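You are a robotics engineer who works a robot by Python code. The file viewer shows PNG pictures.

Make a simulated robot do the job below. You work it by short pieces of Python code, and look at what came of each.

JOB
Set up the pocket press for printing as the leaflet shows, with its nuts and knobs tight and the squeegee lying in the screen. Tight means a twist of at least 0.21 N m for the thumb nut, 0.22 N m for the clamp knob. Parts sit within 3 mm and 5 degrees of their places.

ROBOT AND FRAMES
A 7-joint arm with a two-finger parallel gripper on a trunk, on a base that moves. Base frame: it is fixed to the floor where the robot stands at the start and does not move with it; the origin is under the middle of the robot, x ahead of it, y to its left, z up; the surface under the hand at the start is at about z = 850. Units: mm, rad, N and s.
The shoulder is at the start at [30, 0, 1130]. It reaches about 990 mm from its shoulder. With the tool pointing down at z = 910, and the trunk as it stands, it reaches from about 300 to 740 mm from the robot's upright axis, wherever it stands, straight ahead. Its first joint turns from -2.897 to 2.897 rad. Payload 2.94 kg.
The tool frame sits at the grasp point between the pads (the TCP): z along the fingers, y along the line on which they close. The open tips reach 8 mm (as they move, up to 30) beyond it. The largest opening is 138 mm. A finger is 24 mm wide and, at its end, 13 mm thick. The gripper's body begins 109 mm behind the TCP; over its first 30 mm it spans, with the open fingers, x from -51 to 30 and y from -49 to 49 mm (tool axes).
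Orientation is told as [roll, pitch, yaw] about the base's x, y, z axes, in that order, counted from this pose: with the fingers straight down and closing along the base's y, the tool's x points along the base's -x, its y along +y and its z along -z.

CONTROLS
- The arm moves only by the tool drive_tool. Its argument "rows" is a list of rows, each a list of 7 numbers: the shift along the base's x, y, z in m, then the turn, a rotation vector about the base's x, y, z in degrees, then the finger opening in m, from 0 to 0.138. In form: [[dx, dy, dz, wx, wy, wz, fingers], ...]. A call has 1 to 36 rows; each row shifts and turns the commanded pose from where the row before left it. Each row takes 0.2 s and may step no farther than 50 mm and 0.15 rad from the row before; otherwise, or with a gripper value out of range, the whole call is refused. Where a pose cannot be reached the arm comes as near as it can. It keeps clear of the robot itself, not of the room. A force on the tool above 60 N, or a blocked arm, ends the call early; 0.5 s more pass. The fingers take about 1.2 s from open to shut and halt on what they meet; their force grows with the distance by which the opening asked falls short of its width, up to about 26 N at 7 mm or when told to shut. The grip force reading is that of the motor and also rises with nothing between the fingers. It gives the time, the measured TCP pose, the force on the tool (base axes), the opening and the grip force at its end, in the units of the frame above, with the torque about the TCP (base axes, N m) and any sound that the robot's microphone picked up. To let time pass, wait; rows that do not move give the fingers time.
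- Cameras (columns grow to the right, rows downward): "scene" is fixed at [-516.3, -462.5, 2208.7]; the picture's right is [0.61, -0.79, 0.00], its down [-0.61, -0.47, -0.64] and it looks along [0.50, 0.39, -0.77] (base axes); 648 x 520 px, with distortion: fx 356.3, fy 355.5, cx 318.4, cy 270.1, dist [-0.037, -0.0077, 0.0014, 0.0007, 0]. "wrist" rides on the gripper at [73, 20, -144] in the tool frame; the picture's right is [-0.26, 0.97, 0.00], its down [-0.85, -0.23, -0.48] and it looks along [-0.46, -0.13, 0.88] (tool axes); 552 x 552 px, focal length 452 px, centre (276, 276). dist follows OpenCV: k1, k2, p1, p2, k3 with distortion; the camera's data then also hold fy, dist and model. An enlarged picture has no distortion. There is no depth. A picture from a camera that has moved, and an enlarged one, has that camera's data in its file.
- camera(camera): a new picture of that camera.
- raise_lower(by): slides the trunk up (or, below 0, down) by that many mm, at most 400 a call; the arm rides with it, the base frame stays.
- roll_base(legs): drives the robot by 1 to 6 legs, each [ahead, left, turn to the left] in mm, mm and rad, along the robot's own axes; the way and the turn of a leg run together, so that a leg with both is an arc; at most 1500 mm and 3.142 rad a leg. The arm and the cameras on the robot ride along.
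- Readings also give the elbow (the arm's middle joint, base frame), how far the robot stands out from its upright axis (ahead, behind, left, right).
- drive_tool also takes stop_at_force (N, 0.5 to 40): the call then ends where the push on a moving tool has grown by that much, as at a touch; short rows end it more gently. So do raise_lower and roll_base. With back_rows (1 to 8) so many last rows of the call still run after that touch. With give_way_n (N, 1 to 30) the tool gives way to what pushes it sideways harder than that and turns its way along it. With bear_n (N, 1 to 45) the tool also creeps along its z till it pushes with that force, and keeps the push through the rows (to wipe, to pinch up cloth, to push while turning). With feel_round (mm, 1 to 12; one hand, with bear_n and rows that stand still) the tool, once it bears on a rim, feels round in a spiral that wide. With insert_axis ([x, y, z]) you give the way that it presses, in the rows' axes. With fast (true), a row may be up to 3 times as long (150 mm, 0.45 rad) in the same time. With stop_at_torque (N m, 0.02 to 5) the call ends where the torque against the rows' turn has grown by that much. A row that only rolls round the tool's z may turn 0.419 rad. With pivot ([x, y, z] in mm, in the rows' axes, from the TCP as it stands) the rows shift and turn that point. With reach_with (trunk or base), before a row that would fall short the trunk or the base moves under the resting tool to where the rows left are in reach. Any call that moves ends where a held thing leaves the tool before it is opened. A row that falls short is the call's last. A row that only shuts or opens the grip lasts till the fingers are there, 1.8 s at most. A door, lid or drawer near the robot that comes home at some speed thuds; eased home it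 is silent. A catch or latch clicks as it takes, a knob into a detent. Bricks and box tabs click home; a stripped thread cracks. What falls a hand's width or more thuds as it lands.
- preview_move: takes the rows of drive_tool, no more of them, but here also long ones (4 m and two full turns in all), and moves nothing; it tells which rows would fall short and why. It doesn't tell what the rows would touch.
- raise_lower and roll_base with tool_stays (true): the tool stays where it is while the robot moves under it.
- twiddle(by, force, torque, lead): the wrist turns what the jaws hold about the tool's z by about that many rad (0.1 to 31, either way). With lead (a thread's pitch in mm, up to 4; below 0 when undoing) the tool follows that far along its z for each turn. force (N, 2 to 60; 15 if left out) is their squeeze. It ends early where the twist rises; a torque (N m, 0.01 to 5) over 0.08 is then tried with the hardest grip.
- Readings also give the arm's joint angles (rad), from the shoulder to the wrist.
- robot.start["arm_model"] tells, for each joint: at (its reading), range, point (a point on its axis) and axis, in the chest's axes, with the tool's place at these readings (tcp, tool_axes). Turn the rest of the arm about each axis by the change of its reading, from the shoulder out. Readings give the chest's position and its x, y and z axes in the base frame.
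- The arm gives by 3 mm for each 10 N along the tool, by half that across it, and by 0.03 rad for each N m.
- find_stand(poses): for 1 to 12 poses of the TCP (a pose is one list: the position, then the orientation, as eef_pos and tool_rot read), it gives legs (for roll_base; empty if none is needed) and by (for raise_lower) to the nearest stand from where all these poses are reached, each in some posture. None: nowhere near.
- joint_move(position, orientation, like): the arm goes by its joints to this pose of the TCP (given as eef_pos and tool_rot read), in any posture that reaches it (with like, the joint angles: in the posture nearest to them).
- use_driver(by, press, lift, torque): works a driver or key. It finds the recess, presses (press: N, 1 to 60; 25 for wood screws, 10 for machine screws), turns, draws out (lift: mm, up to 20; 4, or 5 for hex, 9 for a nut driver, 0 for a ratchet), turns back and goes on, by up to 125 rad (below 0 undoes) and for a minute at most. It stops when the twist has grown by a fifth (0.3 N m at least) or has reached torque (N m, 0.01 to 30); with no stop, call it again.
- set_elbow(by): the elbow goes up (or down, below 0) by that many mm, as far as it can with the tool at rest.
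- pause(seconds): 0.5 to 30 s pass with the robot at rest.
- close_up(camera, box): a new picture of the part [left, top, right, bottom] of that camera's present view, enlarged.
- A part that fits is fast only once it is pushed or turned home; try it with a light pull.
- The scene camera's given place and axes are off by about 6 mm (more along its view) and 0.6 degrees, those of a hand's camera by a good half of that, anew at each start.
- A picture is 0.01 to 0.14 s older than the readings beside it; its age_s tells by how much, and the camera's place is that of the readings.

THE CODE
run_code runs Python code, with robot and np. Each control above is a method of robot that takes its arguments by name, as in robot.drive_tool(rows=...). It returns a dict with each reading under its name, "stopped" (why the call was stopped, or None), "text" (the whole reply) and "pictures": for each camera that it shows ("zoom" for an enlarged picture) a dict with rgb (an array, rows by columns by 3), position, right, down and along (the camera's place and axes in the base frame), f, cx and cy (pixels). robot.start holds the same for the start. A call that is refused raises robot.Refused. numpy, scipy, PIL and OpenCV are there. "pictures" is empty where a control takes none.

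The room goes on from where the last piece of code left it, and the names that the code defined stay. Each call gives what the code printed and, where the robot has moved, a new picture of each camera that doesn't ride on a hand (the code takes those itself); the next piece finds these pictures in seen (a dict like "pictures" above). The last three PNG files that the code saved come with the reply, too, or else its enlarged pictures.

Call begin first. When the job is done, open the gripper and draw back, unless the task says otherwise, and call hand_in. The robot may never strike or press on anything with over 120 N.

Request:
begin()

```text
The code runs in /workdir/runs/start0.
time: 0.0
eef_pos: [431.3, -22.6, 1198.3]
tool_rot: [0.002, 0.0, 0.0]
wrist_force: [0.7, -0.7, 0.5]
ft_torque: [0.01, -0.02, 0.03]
gripper_width: 138.1
gripper_force: 0.2
joint angles: [-0.305, 0.051, -0.38, 1.672, 0.021, 1.424, -0.079]
elbow: [79.3, -0.3, 1487.2]
trunk travel left (down, up): [-350.0, 104.0]
robot x, y, heading: [-1.6, -0.0, -0.004]
stands out: [483.0, 283.0, 283.0, 283.0]
chest position: [0.3, -0.7, 1130.0]
chest axes: [[1.0, 0.0, 0.0], [0.0, 1.0, 0.0], [0.0, 0.0, 1.0]]
at 0 s; pictures: scene
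```

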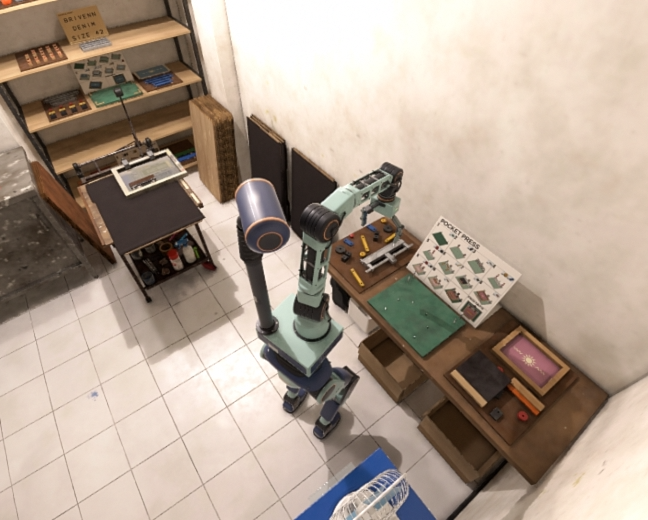

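```python
from PIL import Image
import numpy as np, json
def save(p,name):
    Image.fromarray(p['rgb'] if isinstance(p,dict) else p).save(name)
print(robot.start.keys())
print(robot.start['arm_model'])
r=robot.camera(camera='wrist'); print(r['text']); p=r['pictures']['wrist']; save(p,'w.png'); print({k:v for k,v in p.items() if k!='rgb'})
r=robot.close_up(camera='scene',box=[400,205,530,335]); save(r['pictures']['zoom'],'z1.png'); print(r['pictures']['zoom']['rgb'].shape)
r=robot.close_up(camera='scene',box=[320,200,430,310]); save(r['pictures']['zoom'],'z2.png')
```

```text
dict_keys(['stopped', 'text', 'time', 'eef_pos', 'tool_rot', 'wrist_force', 'ft_torque', 'gripper_width', 'gripper_force', 'joint angles', 'elbow', 'trunk travel left (down, up)', 'robot x, y, heading', 'stands out', 'chest position', 'chest axes', 'pictures', 'arm_model'])
{'at': [-0.30456, 0.05096, -0.38048, 1.67133, 0.02025, 1.42349, -0.07837], 'range': [[-2.86234, 2.86234], [-1.46608, 2.05949], [-2.56563, 2.56563], [0.03491, 2.56563], [-2.86234, 2.86234], [-2.00713, 2.00713], [-3.00197, 3.00197]], 'point': [[30.0, 0.0, -140.0], [30.0, 0.0, 0.0], [35.3, 1.7, 107.9], [81.6, 2.9, 357.9], [197.1, -5.5, 375.2], [431.8, -23.9, 340.2], [431.8, -23.8, 270.2]], 'axis': [[0.0, 0.0, -1.0], [-0.2999, 0.954, 0.0], [0.0486, 0.0153, 0.9987], [0.0753, 0.997, -0.0189], [0.9861, -0.0773, -0.1473], [0.0783, 0.9969, 0.0012], [-0.0003, 0.0012, -1.0]], 'slides': [False, False, False, False, False, False, False], 'tcp': [431.7, -23.6, 68.2], 'tool_axes': [[-1.0, -0.0001, 0.0003], [-0.0001, 1.0, 0.0012], [-0.0003, 0.0012, -1.0]]}
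taken
{'position': array([ 358.6,   -3.1, 1343. ]), 'right': array([0.261 , 0.9653, 0.0012]), 'down': array([ 0.8488, -0.23  ,  0.476 ]), 'along': array([ 0.4597, -0.1233, -0.8795]), 'f': 451.9, 'cx': 276.0, 'cy': 276.0, 'age_s': 0.041}
(520, 648, 3)
at 0 s; pictures: w.png, z1.png, z2.png
```

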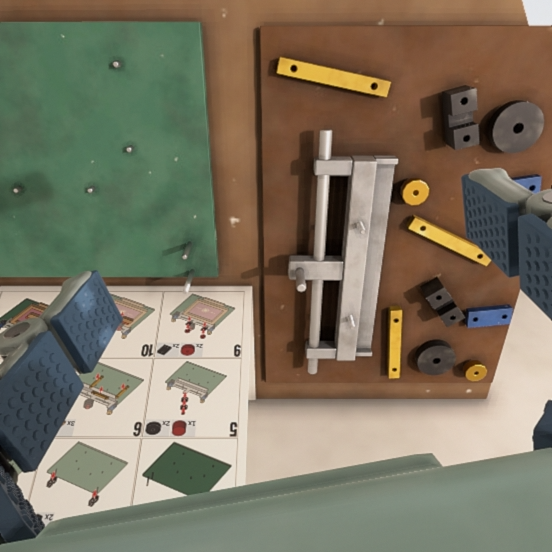

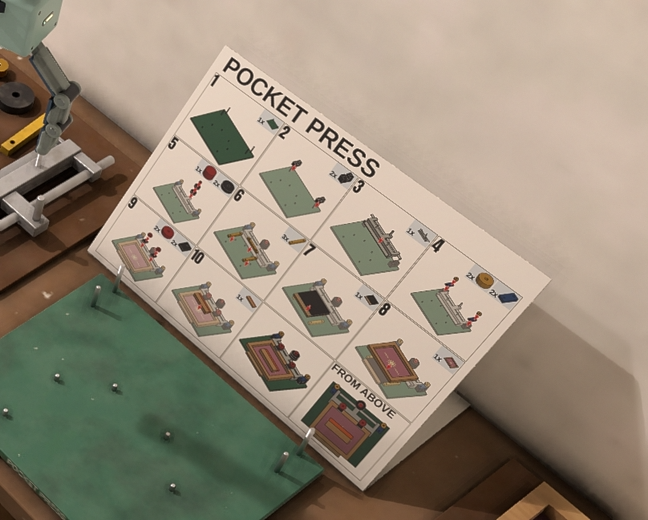

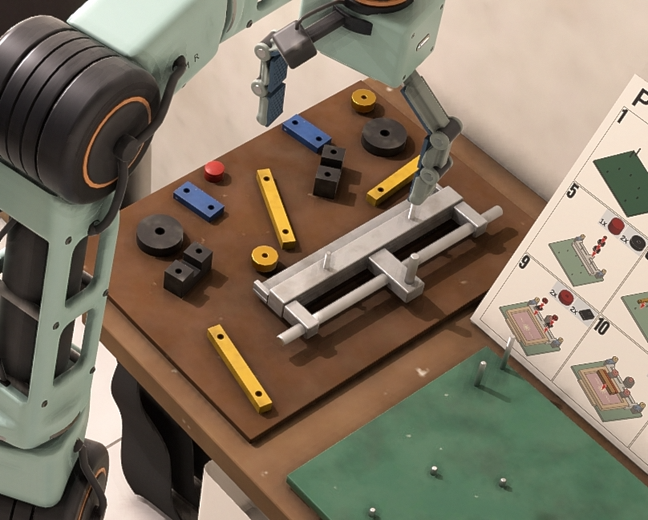

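```python
r=robot.close_up(camera='scene',box=[440,320,590,450]); save(r['pictures']['zoom'],'z1.png'); print({k:v for k,v in r['pictures']['zoom'].items() if k!='rgb'})
r=robot.close_up(camera='scene',box=[360,265,480,365]); save(r['pictures']['zoom'],'z2.png')
r=robot.close_up(camera='wrist',box=[0,276,276,552]); save(r['pictures']['zoom']['rgb'][::-1,::-1].copy(),'z3.png'); print(r['pictures']['zoom']['rgb'].shape)
print({k:v for k,v in robot.start['pictures']['scene'].items() if k!='rgb'})
```

```text
{'position': array([-516.3, -462.5, 2208.7]), 'right': array([ 0.6139, -0.7894,  0.    ]), 'down': array([-0.608 , -0.4728, -0.6378]), 'along': array([ 0.5035,  0.3915, -0.7702]), 'f': 1354.9, 'cx': -444.1, 'cy': -190.7, 'age_s': 0.082}
(552, 552, 3)
{'position': array([-516.3, -462.5, 2208.7]), 'right': array([ 0.6139, -0.7894,  0.    ]), 'down': array([-0.608 , -0.4728, -0.6378]), 'along': array([ 0.5035,  0.3915, -0.7702]), 'f': 356.3, 'cx': 318.4, 'cy': 270.1, 'fy': 355.5, 'dist': array([-0.037 , -0.0077,  0.0014,  0.0007,  0.    ]), 'model': 'radial', 'age_s': 0.082}
at 0 s; pictures: z1.png, z2.png, z3.png
```

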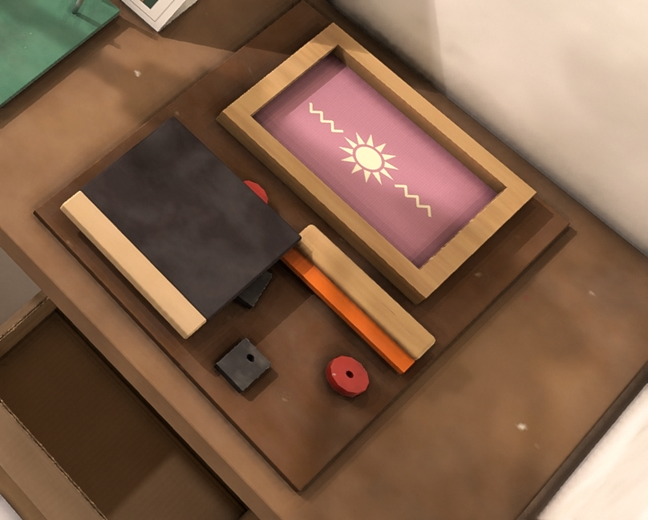

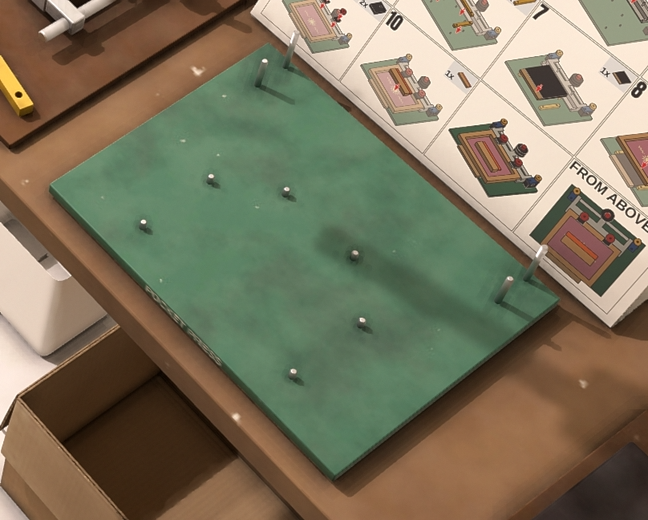

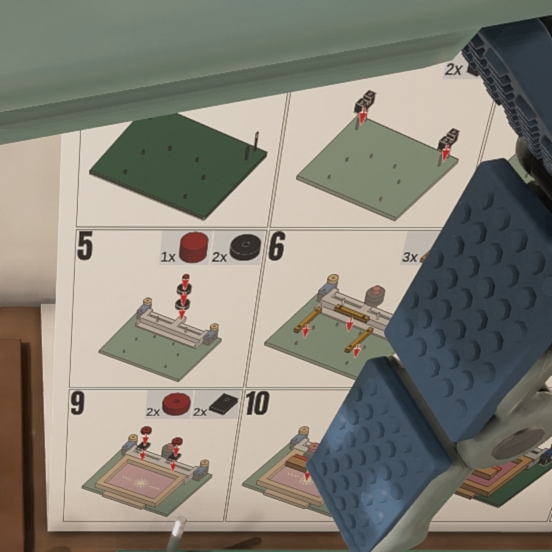

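```python
import cv2, time
from scipy.spatial.transform import Rotation as Rot
np.set_printoptions(precision=2,suppress=True,linewidth=160)
R0=np.diag([-1.,1,-1])
def rpy2R(r): return Rot.from_euler('xyz',r).as_matrix()@R0
def R2rpy(R): return Rot.from_matrix(R@R0.T).as_euler('xyz')
def ray(p,u,v):
    if 'dist' in p:
        K=np.array([[p['f'],0,p['cx']],[0,p.get('fy',p['f']),p['cy']],[0,0,1]])
        x,y=cv2.undistortPoints(np.array([[[u,v]]],float),K,np.array(p['dist']))[0,0]
    else:
        x=(u-p['cx'])/p['f']; y=(v-p['cy'])/p['f']
    d=p['along']+x*p['right']+y*p['down']
    return np.array(p['position'],float),d/np.linalg.norm(d)
def onz(p,u,v,z):
    o,d=ray(p,u,v); return o+d*(z-o[2])/d[2]
def proj(p,X):
    X=np.asarray(X,float)-p['position']
    M=np.array([p['right'],p['down'],p['along']]).T
    c=np.linalg.solve(M,X.T).T
    return np.stack([p['cx']+p['f']*c[...,0]/c[...,2],p['cy']+p['f']*c[...,1]/c[...,2]],-1)
def tri(obs):
    A=np.zeros((3,3));b=np.zeros(3);rs=[]
    for p,u,v in obs:
        o,d=ray(p,u,v);P=np.eye(3)-np.outer(d,d);A+=P;b+=P@o;rs.append((o,P))
    X=np.linalg.solve(A,b)
    return X,np.array([np.linalg.norm(P@(X-o)) for o,P in rs])
sc=robot.start['pictures']['scene']
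w0=p
for n,uv in dict(b1=(369,301),b2=(423,357),b3=(466,323),b4=(412,274),l1=(406,267),l2=(476,328),t1=(448,374),t2=(515,445),t3=(578,377),t4=(515,322),scr=(531,360)).items():
    print(n,onz(sc,*uv,860))
print(onz(w0,202,22,860),onz(w0,218,276,860),onz(w0,260,27,856),onz(w0,262,382,856))
print(tri([(w0,218,276),(sc,360+270*120/648,265+45*120/648+(100-96.3)/2)]))
```

```text
b1 [362.31 -73.33 860.  ]
b2 [ 262.79 -400.23  860.  ]
b3 [ 525.35 -475.36  860.  ]
b4 [ 626.44 -152.63  860.  ]
l1 [ 648.05 -107.51  860.  ]
l2 [ 528.28 -520.61  860.  ]
t1 [ 257.53 -514.09  860.  ]
t2 [ 156.89 -821.93  860.  ]
t3 [ 565.51 -942.31  860.  ]
t4 [ 664.64 -647.94  860.  ]
scr [ 523.24 -763.09  860.  ]
[333.29 -67.13 860.  ] [ 592.62 -138.83  860.  ] [351.25 -16.21 856.  ] [ 771.29 -134.48  856.  ]
(array([ 601.73, -144.89,  860.93]), array([10.01, 10.01]))
at 0 s; pictures: none, as the robot has not moved
```

```python
S={'r':robot.start,'g':0.138}
def upd(r):
    if 'eef_pos' in r: S['r']=r
    return r
def pos(): return np.array(S['r']['eef_pos'],float)
def Rcur(): return rpy2R(S['r']['tool_rot'])
def brief(r):
    s='t=%.1f pos=%s rot=%s F=%s T=%s w=%.1f gf=%.1f'%(r['time'],np.array(r['eef_pos']),np.round(np.degrees(r['tool_rot']),1),np.array(r['wrist_force']),r['ft_torque'],r['gripper_width'],r['gripper_force'])
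    if r['stopped']: s+='\n  STOPPED: '+str(r['stopped'])
    extra=[l for l in r['text'].split('\n') if not any(l.startswith(k) for k in ['time','eef_pos','tool_rot','wrist_force','ft_torque','gripper_','joint angles','elbow','trunk travel','robot x','stands out','chest'])]
    if extra: s+='\n  '+' | '.join(extra)
    print(s)
def mkrows(dp,rv,g,step=40,astep=0.12,nmin=1):
    n=int(max(nmin,np.ceil(np.linalg.norm(dp)/step),np.ceil(np.linalg.norm(rv)/astep)))
    return [list(map(float,np.r_[np.array(dp)/n/1000,np.degrees(rv)/n,g])) for _ in range(n)]
def drive(rows,quiet=False,**kw):
    r=None
    for i in range(0,len(rows),36):
        r=upd(robot.drive_tool(rows=rows[i:i+36],**kw))
        if r['stopped']: break
    S['g']=rows[-1][6]
    if not quiet or r['stopped']: brief(r)
    return r
def goto(P=None,R=None,g=None,step=40,astep=0.12,quiet=False,**kw):
    dp=np.zeros(3) if P is None else np.array(P,float)-pos()
    rv=np.zeros(3) if R is None else Rot.from_matrix(R@Rcur().T).as_rotvec()
    return drive(mkrows(dp,rv,S['g'] if g is None else g/1000,step,astep),quiet=quiet,**kw)
def rel(d,rv=(0,0,0),g=None,step=40,astep=0.12,quiet=False,**kw):
    return drive(mkrows(np.array(d,float),np.radians(rv),S['g'] if g is None else g/1000,step,astep),quiet=quiet,**kw)
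def grip(w,quiet=False):
    return drive([[0,0,0,0,0,0,w/1000]],quiet=quiet)
def preview(P,R):
    dp=np.array(P,float)-pos(); rv=Rot.from_matrix(R@Rcur().T).as_rotvec()
    print(robot.preview_move(rows=mkrows(dp,rv,S['g'],45,0.14)[:36])['text'])
def Ryaw(deg): return rpy2R([0,0,np.radians(deg)])
def wpic(name=None,flip=False):
    p=robot.camera(camera='wrist')['pictures']['wrist']
    if name: save(p['rgb'][::-1,::-1].copy() if flip else p['rgb'],name)
    return p
def zoom(box,name=None,cam='wrist',flip=False):
    p=robot.close_up(camera=cam,box=[float(b) for b in box])['pictures']['zoom']
    if name: save(p['rgb'][::-1,::-1].copy() if flip else p['rgb'],name)
    return p
TH=np.radians(-15.3); U=np.array([np.cos(TH),np.sin(TH),0]); V=np.array([-np.sin(TH),np.cos(TH),0]); Z=np.array([0,0,1.])
R=Rot.from_rotvec(-0.5*V).as_matrix()@R0
preview([520,-300,1220],R)
goto([520,-300,1220],R)
p=wpic('w.png',flip=True)
```

```text
every row is in reach
t=2.2 pos=[ 519.2 -301.4 1221. ] rot=[ -8.3 -27.4   1.9] F=[-0.4 -0.8 -0.4] T=[-0.02, -0.03, -0.03] w=138.1 gf=0.1
  joints allow a turn about the tool's z of: [4.189, -2.269]
at 2 s; pictures: scene, w.png
```

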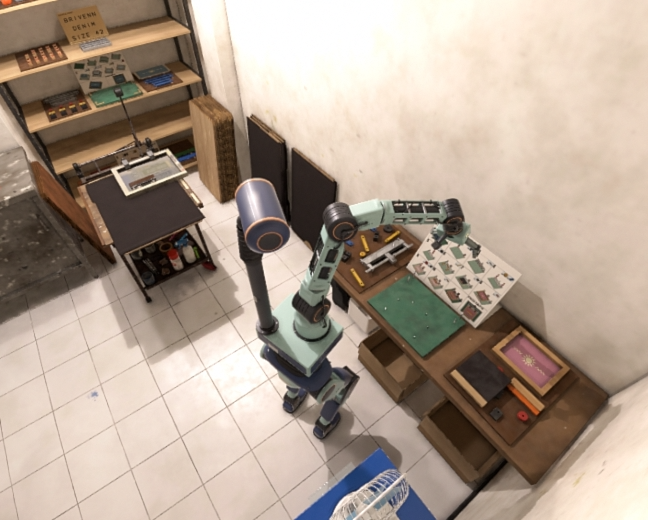

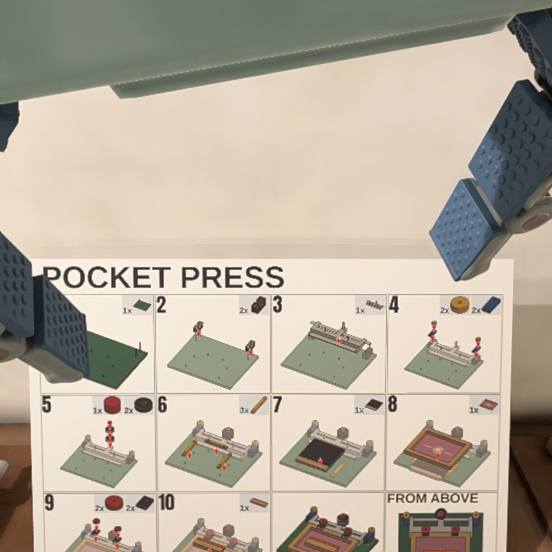

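```python
wl0=p
R=Rot.from_rotvec(-0.36*V).as_matrix()@R0
goto([505,-298,1205],R)
wl1=wpic('w.png',flip=True)
```

```text
t=3.0 pos=[ 504.4 -295.4 1204.8] rot=[ -5.4 -19.7   1.4] F=[ 0.3 -0.2 -1.2] T=[0.0, -0.02, 0.02] w=138.1 gf=0.1
  joints allow a turn about the tool's z of: [4.189, -2.269]
at 3 s; pictures: scene, w.png
```

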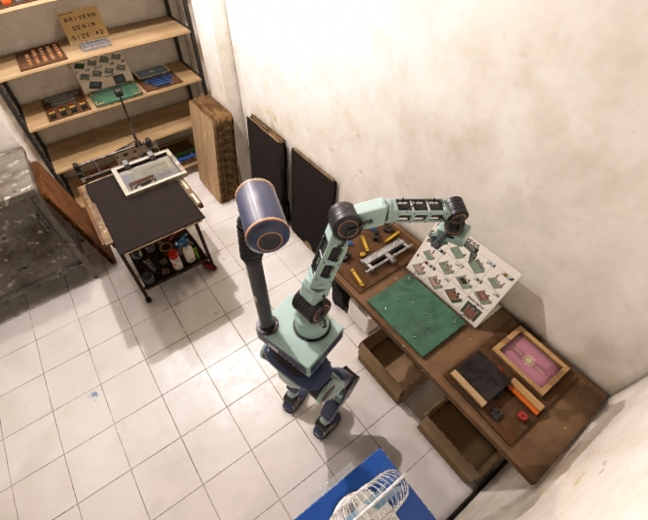

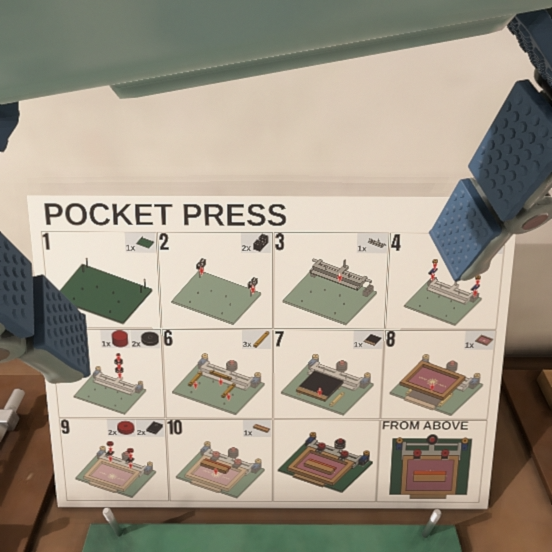

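```python
def zf(box,name,up=1.6):
    l,t,r,b=box
    p=zoom([552-r,552-b,552-l,552-t])
    im=Image.fromarray(p['rgb'][::-1,::-1].copy()); im=im.resize((int(im.width*up),int(im.height*up)),Image.LANCZOS); im.save(name); return p
zf([157,225,275,335],'a.png');zf([272,225,390,335],'b.png');zf([160,320,275,425],'c.png')
```

```text
at 3 s; pictures: a.png, b.png, c.png
```

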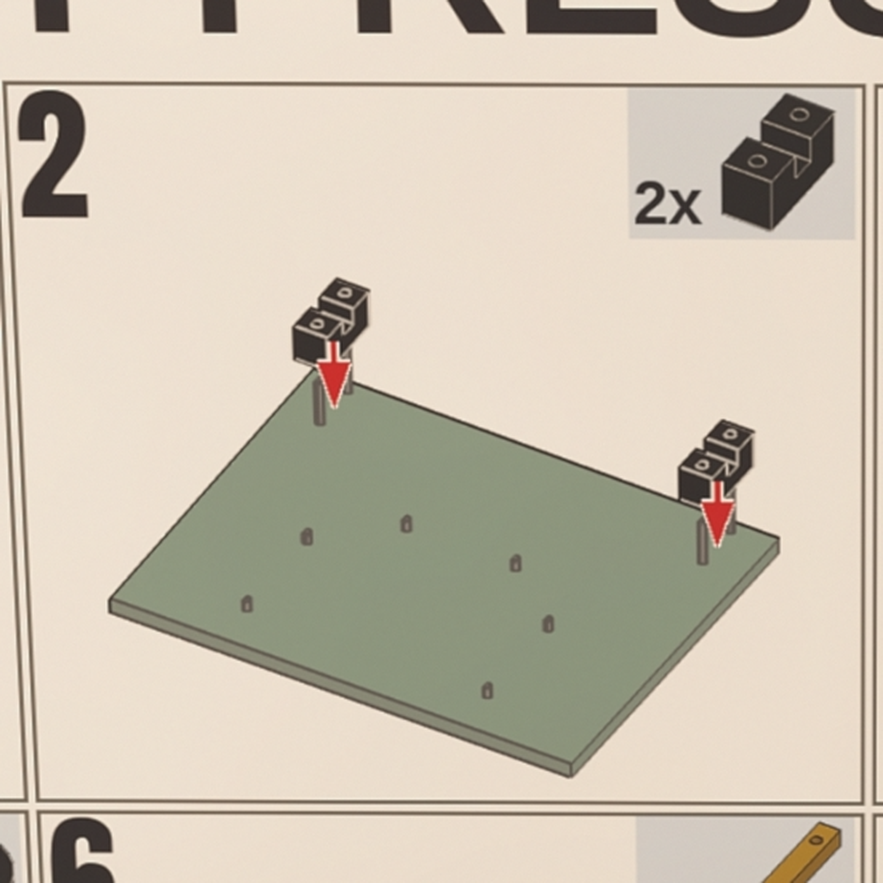

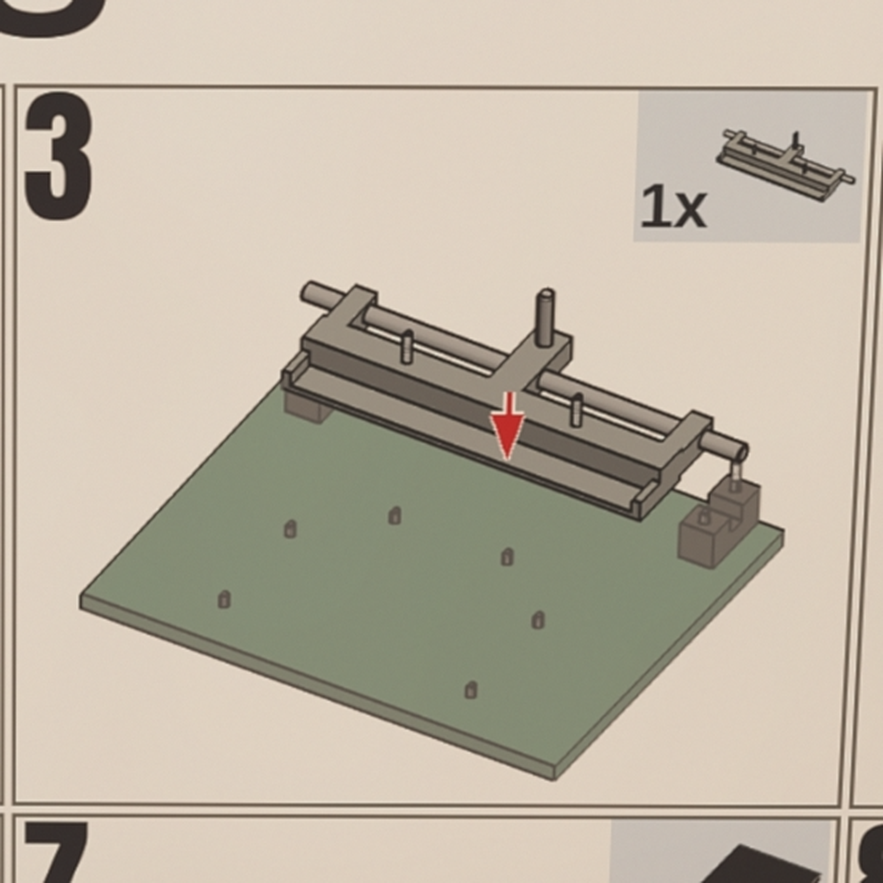

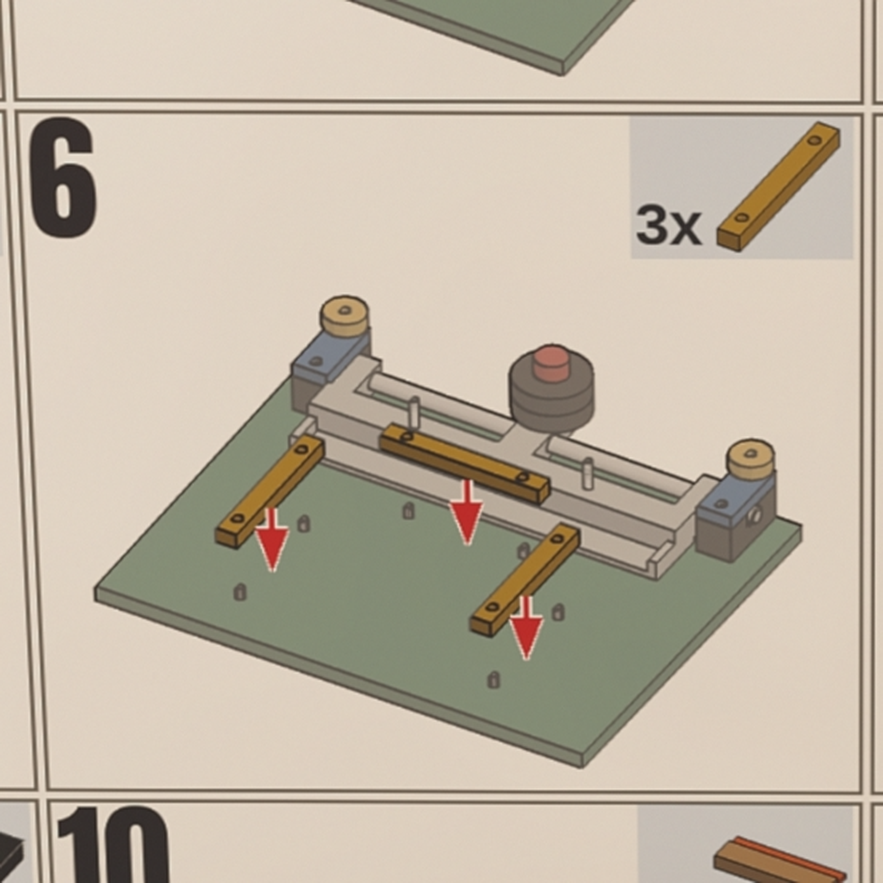

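```python
zf([272,320,385,425],'a.png');zf([382,320,497,425],'b.png');zf([55,410,170,515],'c.png')
```

```text
at 3 s; pictures: a.png, b.png, c.png
```

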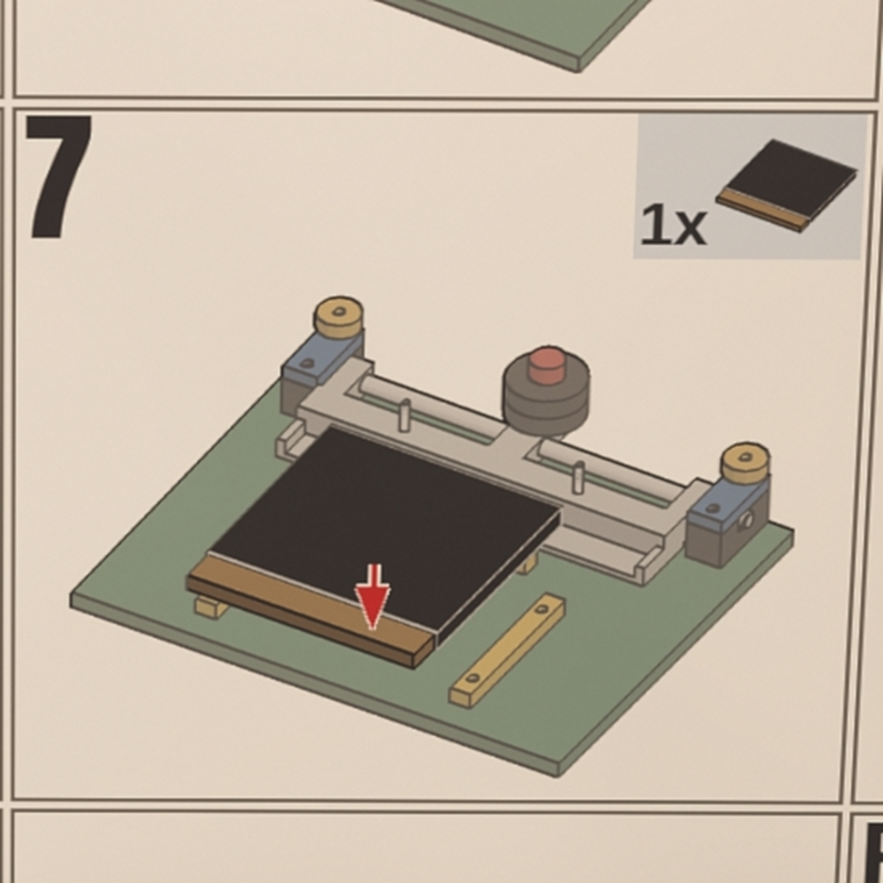

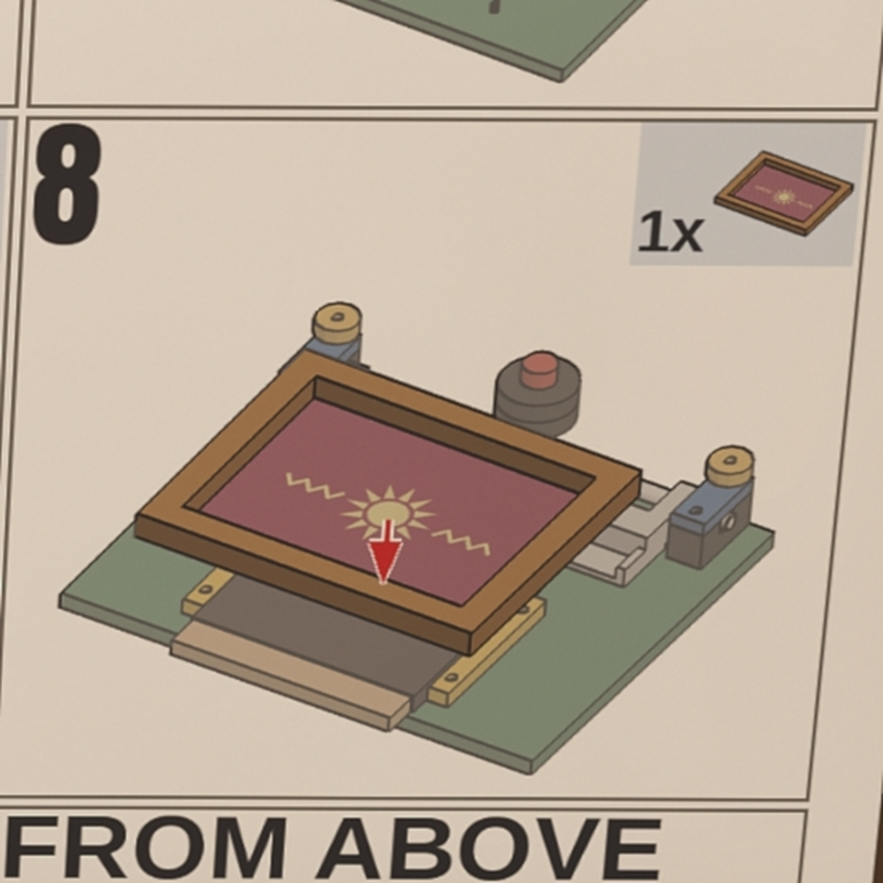

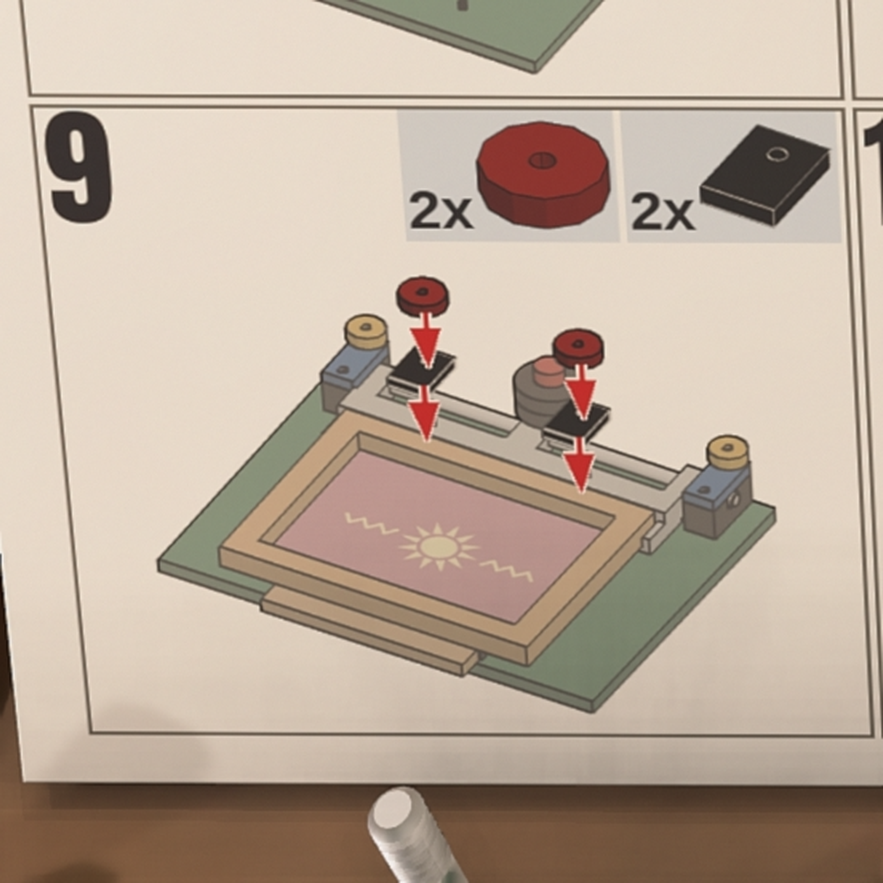

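```python
zf([165,410,275,515],'a.png');zf([272,410,380,515],'b.png');zf([378,412,485,512],'c.png')
```

```text
at 3 s; pictures: a.png, b.png, c.png
```

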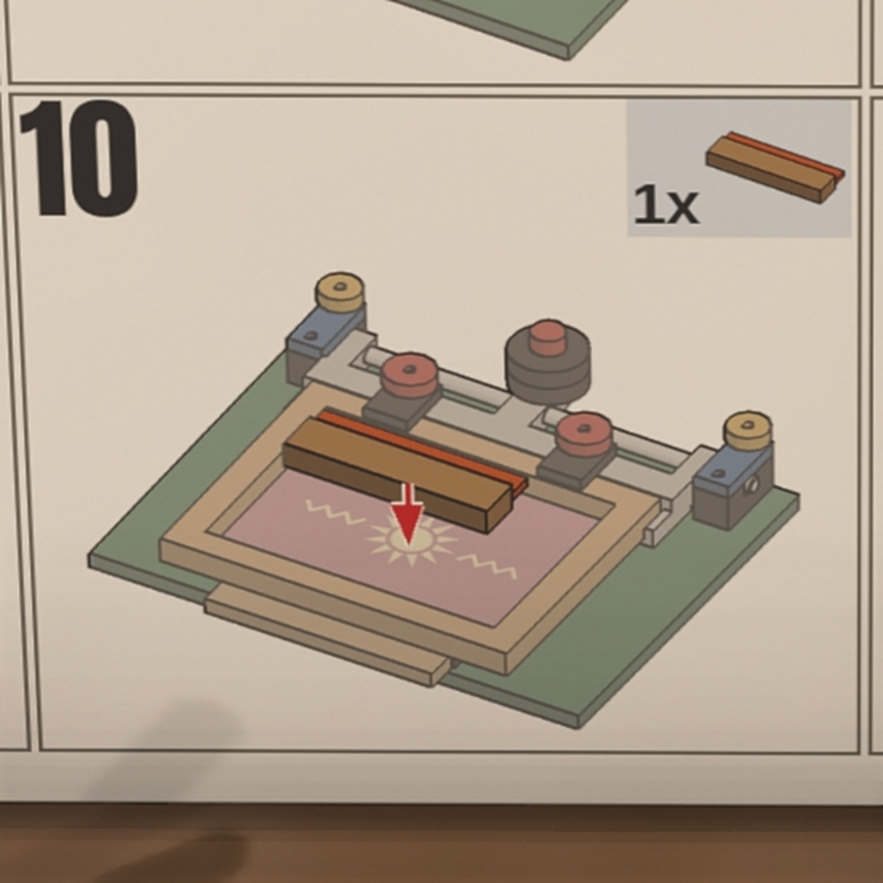

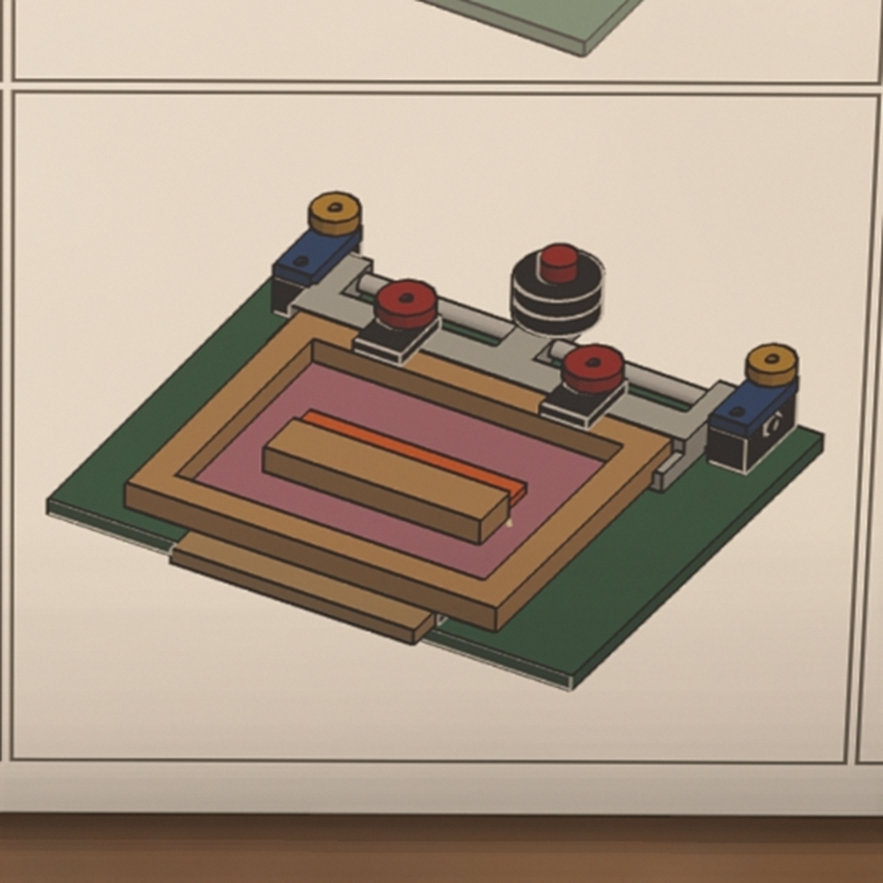

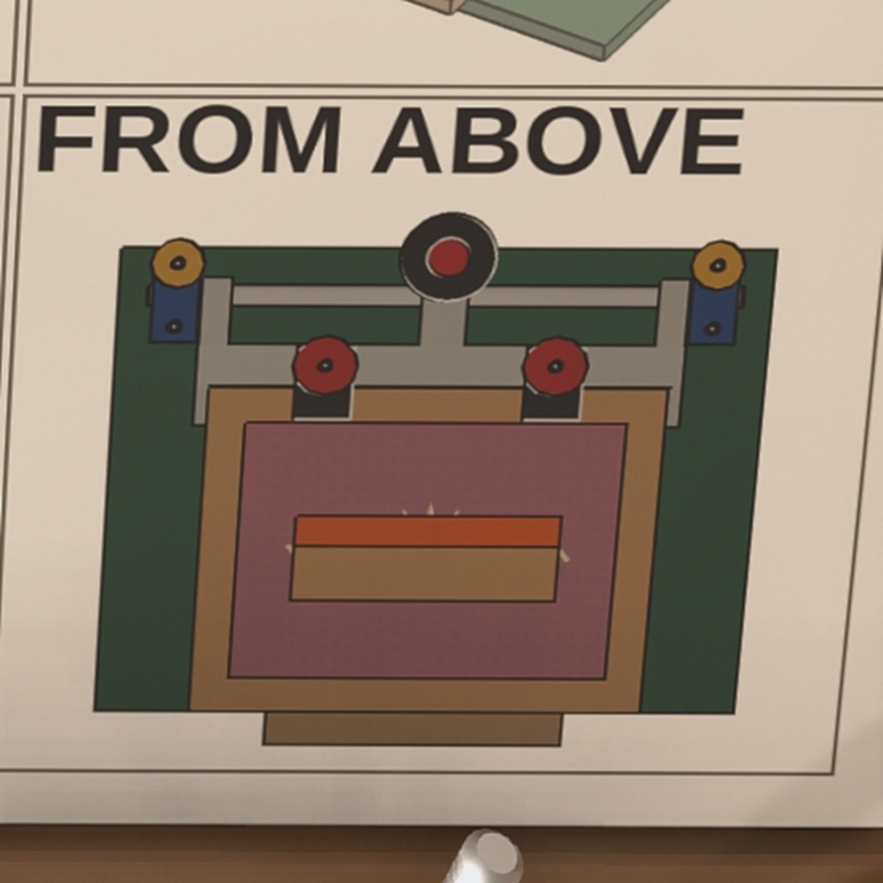

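```python
zf([40,225,160,335],'a.png')
R=Rot.from_rotvec(-0.5*V).as_matrix()@R0
goto([520,-300,1220],R)
zf([386,288,504,398],'b.png');zf([40,388,158,498],'c.png')
```

```text
t=3.9 pos=[ 520.7 -302.6 1219. ] rot=[ -8.5 -27.8   2. ] F=[-0.3  0.1  0.4] T=[0.0, 0.0, 0.01] w=138.1 gf=0.0
  joints allow a turn about the tool's z of: [4.189, -2.269]
at 4 s; pictures: scene, a.png, b.png, c.png
```

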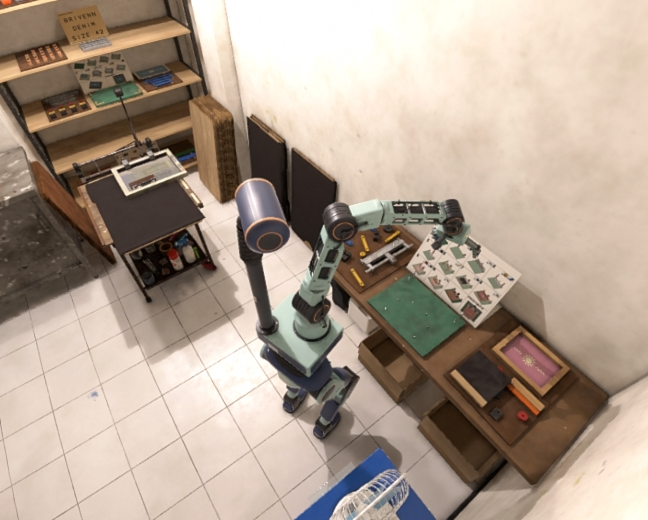

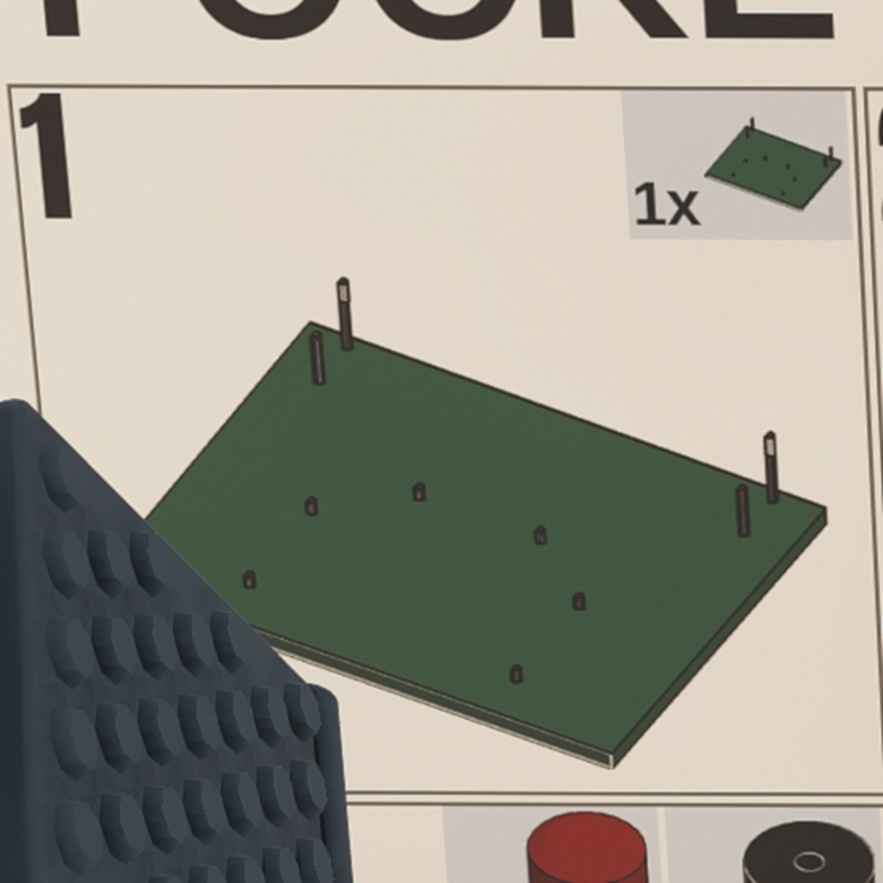

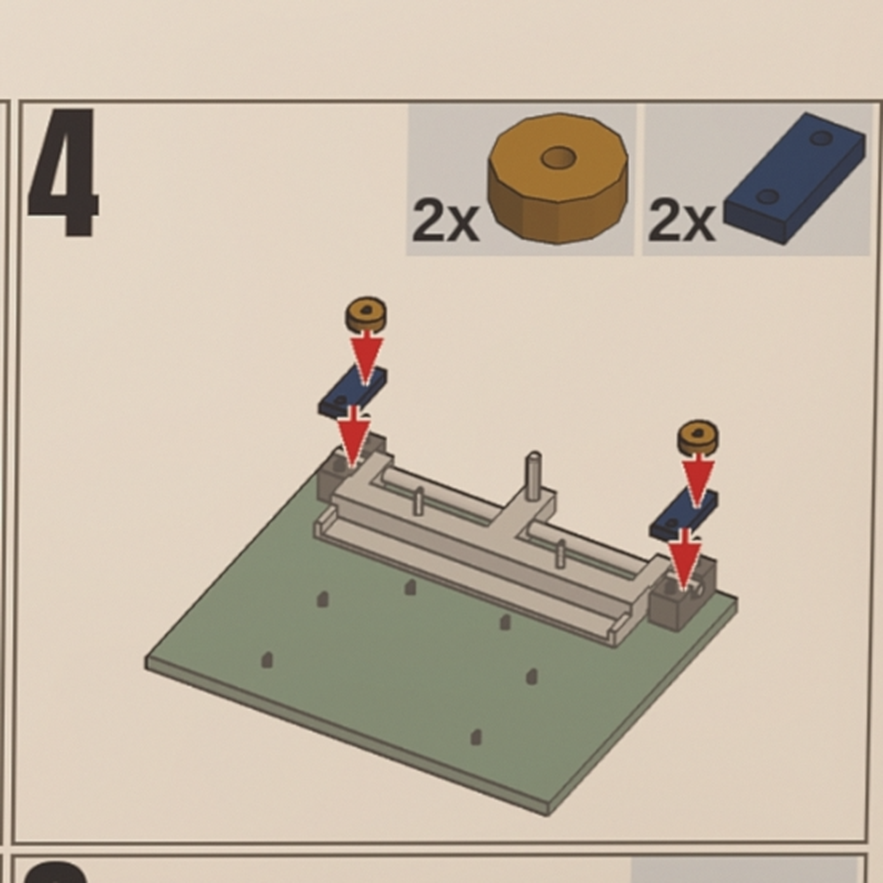

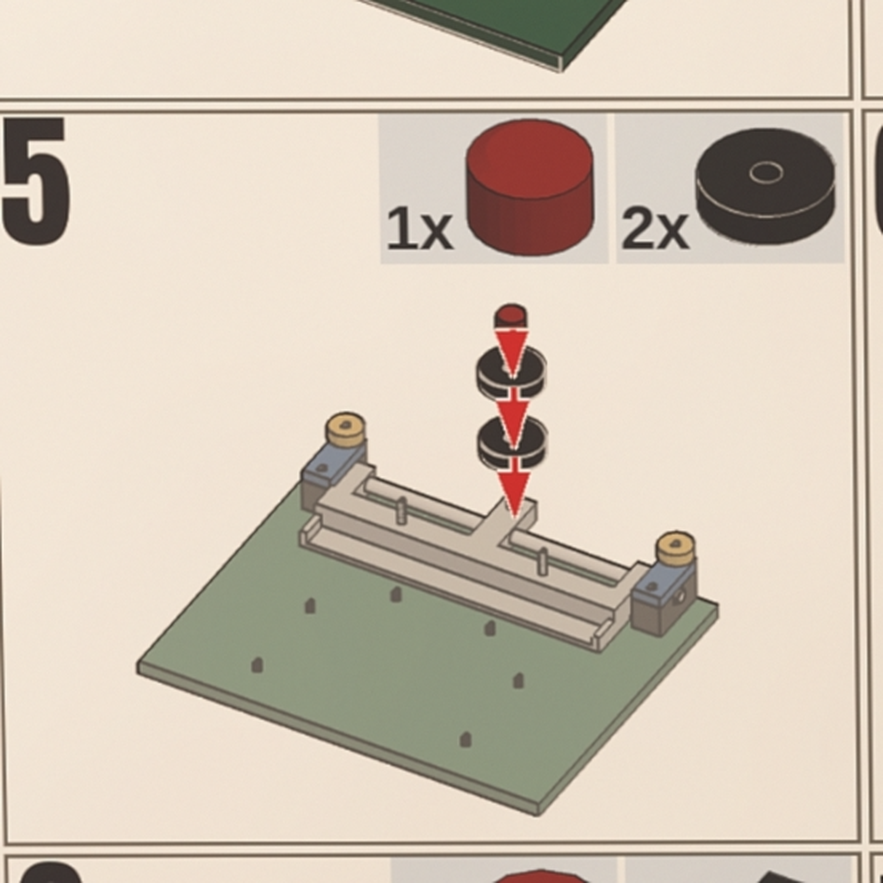

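```python
Rs=rpy2R(robot.start['tool_rot']); Ps=np.array(robot.start['eef_pos'])
Cn=Rs.T@np.array([w0['right'],w0['down'],w0['along']]).T; cn=Rs.T@(w0['position']-Ps)
print(Cn,cn)
p=wpic(); print(Rcur().T@np.array([p['right'],p['down'],p['along']]).T, Rcur().T@(p['position']-pos()))
def viewpose(T,R,dist,pix=(276,170)):
    d=Cn@np.array([(pix[0]-276)/452,(pix[1]-276)/452,1]); d/=np.linalg.norm(d)
    return np.array(T,float)-R@(d*dist+cn)
CAL=[]
def calshot(name=None):
    p=wpic(name); p['tp']=pos(); p['tR']=Rcur(); CAL.append(p); return p
T=np.array([540,90,860.])
goto([430,-100,1200],Ryaw(0),quiet=True)
goto(viewpose(T,Ryaw(0),420),Ryaw(0)); calshot('a.png')
goto(viewpose(T,Ryaw(-60),400),Ryaw(-60)); calshot('b.png')
goto(viewpose(T,Ryaw(-120),400),Ryaw(-120)); calshot('c.png')
```

```text
[[-0.26 -0.85 -0.46]
 [ 0.97 -0.23 -0.13]
 [ 0.   -0.48  0.88]] [  72.7    19.79 -144.66]
[[-0.26 -0.85 -0.46]
 [ 0.96 -0.23 -0.13]
 [-0.   -0.48  0.88]] [  72.55   20.78 -145.22]
t=7.2 pos=[ 505.7  100.4 1119.4] rot=[ 0.2  0.2 -0.3] F=[-0.1  0.1  0.6] T=[0.03, 0.05, -0.01] w=138.1 gf=0.2
  joints allow a turn about the tool's z of: [3.665, -3.316]
t=9.5 pos=[ 534.3  117.4 1100. ] rot=[  0.3   0.2 -59.9] F=[ 0.2 -0.7  0.6] T=[-0.02, 0.04, 0.03] w=138.1 gf=0.0
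  joints allow a turn about the tool's z of: [2.443, -4.363]
t=11.5 pos=[ 561.6  111.5 1101.6] rot=[  -0.2    0.2 -119.7] F=[ 0.8  0.9 -0.1] T=[-0.01, 0.04, 0.01] w=138.1 gf=0.1
  joints allow a turn about the tool's z of: [1.396, -5.411]
at 12 s; pictures: scene, a.png, b.png, c.png
```

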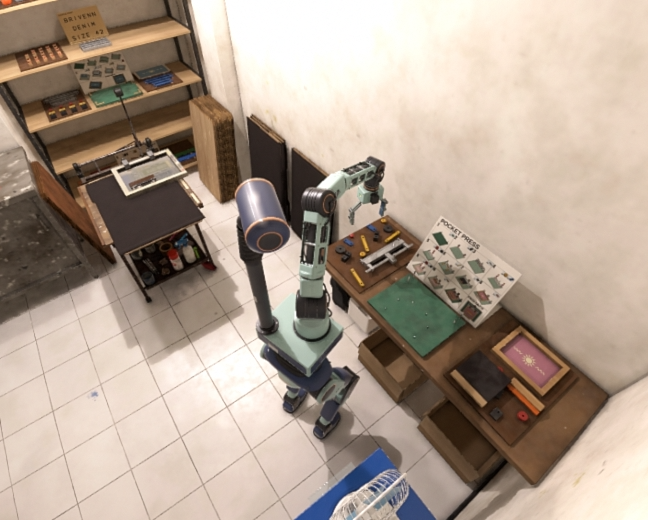

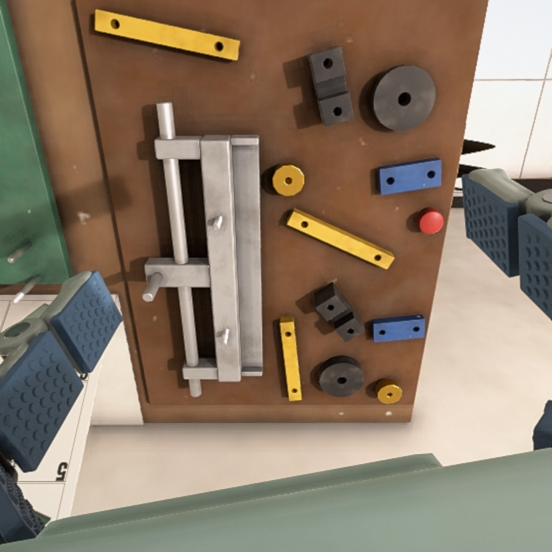

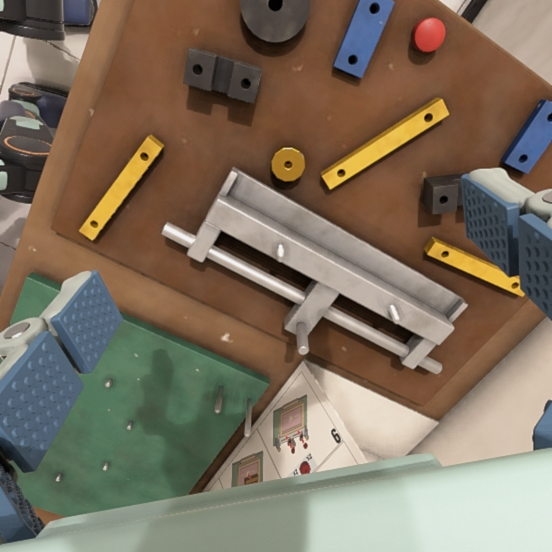

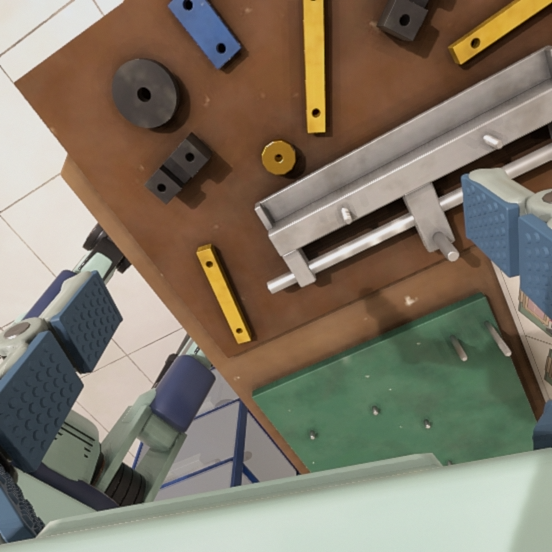

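```python
T=np.array([520,130,860.])
def Rt(yaw,tx=0,ty=0): # tilt about tool axes (deg)
    return Ryaw(yaw)@Rot.from_euler('xy',[tx,ty],degrees=True).as_matrix()
for yaw,tx,ty,dist in [(-170,0,0,380),(-120,0,15,330),(-90,0,0,300),(-45,18,0,340),(0,0,20,340),(0,0,-15,330),(0,0,0,290),(45,-15,0,350),(90,0,0,340),(130,0,0,380),(60,0,0,400)]:
    R=Rt(yaw,tx,ty); P=viewpose(T,R,dist,(276,200))
    print(yaw,P)
```

```text
-170 [ 567.58  125.55 1074.84]
-120 [ 520.28  113.73 1029.71]
-90 [525.81 151.07 999.15]
-45 [ 541.14  198.62 1025.48]
0 [ 548.98  139.23 1037.81]
0 [ 447.22  138.37 1013.95]
0 [502.05 134.96 989.69]
45 [ 521.28   76.81 1042.71]
90 [ 510.77   96.42 1037.  ]
130 [ 539.94   86.57 1074.84]
60 [ 481.41   91.85 1093.76]
at 12 s; pictures: none, as the robot has not moved
```

```python
for yaw,tx,ty,dist in [(-170,0,0,380),(-120,0,15,330),(-90,0,0,310),(-45,18,0,340),(0,0,20,340),(0,0,-15,330),(0,0,0,300),(45,-15,0,350),(90,0,0,340),(130,0,0,380),(60,0,0,400)]:
    R=Rt(yaw,tx,ty); P=viewpose(T,R,dist,(276,200))
    r=goto(P,R,quiet=True)
    if r['stopped']: break
    p=calshot()
    C=np.array([p['right'],p['down'],p['along']]).T
    print(yaw,pos()-P,np.degrees(Rot.from_matrix(Rcur()@R.T).as_rotvec()),'cam',Rcur().T@(p['position']-pos()),np.degrees(Rot.from_matrix(Cn.T@Rcur().T@C).as_rotvec()),S['r']['joint angles'])
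def sheet(ims,name,nc=4,s=368):
    nr=(len(ims)+nc-1)//nc
    out=Image.new('RGB',(nc*s,nr*s))
    for i,im in enumerate(ims): out.paste(Image.fromarray(im).resize((s,s),Image.LANCZOS),((i%nc)*s,(i//nc)*s))
    out.save(name)
sheet([c['rgb'] for c in CAL[3:]],'a.png')
```

```text
-170 [-1.28  0.85 -0.44] [-0.06  0.34 -0.23] cam [  72.57   18.43 -145.14] [0.   0.05 0.18] [-0.745, 0.654, -0.827, 1.367, 0.478, 1.332, 2.88]
-120 [ 0.02 -1.13  0.49] [ 0.14 -0.46  0.22] cam [  73.22   20.83 -144.86] [ 0.05 -0.06 -0.08] [-0.592, 0.375, -0.588, 1.841, 0.555, 0.906, 1.81]
-90 [ 0.43 -0.9  -0.41] [-0.34 -0.06 -0.18] cam [  73.69   18.21 -144.23] [-0.   -0.15  0.11] [-0.702, 0.559, -0.552, 1.607, 0.314, 1.07, 1.641]
-45 [0.06 1.48 0.72] [ 0.05  0.44 -0.15] cam [  73.08   18.06 -144.94] [0.02 0.02 0.11] [-0.609, 0.834, -0.367, 1.058, 0.133, 1.58, 1.086]
0 [ 0.72 -0.63 -0.21] [ 0.16 -0.41 -0.23] cam [  73.66   21.07 -145.25] [ 0.03 -0.01  0.02] [-0.295, 0.796, -0.141, 1.059, 0.164, 1.63, 0.162]
0 [-0.72  0.33  0.05] [ 0.    0.05 -0.11] cam [  72.19   21.09 -144.94] [ 0.05 -0.1   0.11] [-0.569, 0.15, -0.201, 2.138, -0.113, 0.616, 0.459]
0 [ 0.27 -0.11  0.45] [-0.    0.34  0.34] cam [  74.56   19.44 -145.36] [-0.07  0.02  0.11] [-0.41, 0.436, -0.166, 1.744, 0.086, 0.974, 0.206]
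45 [0.42 0.59 1.69] [ 0.21 -0.28  0.09] cam [  71.56   20.83 -144.97] [-0.03 -0.04  0.21] [-0.058, 0.522, -0.01, 1.485, 0.209, 1.312, -0.81]
90 [-0.37 -0.52 -0.1 ] [ 0.11 -0.06 -0.22] cam [  72.09   19.58 -144.46] [0.13 0.04 0.15] [-0.11, 0.389, 0.11, 1.695, -0.045, 1.059, -1.332]
130 [ 0.46  1.53 -0.74] [-0.03  0.12  0.  ] cam [  72.11   18.89 -143.63] [-0.07  0.1   0.2 ] [0.007, 0.435, 0.241, 1.522, -0.106, 1.201, -2.016]
60 [-1.61 -0.65 -1.56] [-0.18 -0.43 -0.07] cam [  73.26   18.85 -145.03] [-0.06  0.1   0.17] [-0.143, 0.25, 0.066, 1.724, -0.021, 1.162, -0.829]
at 32 s; pictures: scene, a.png
```

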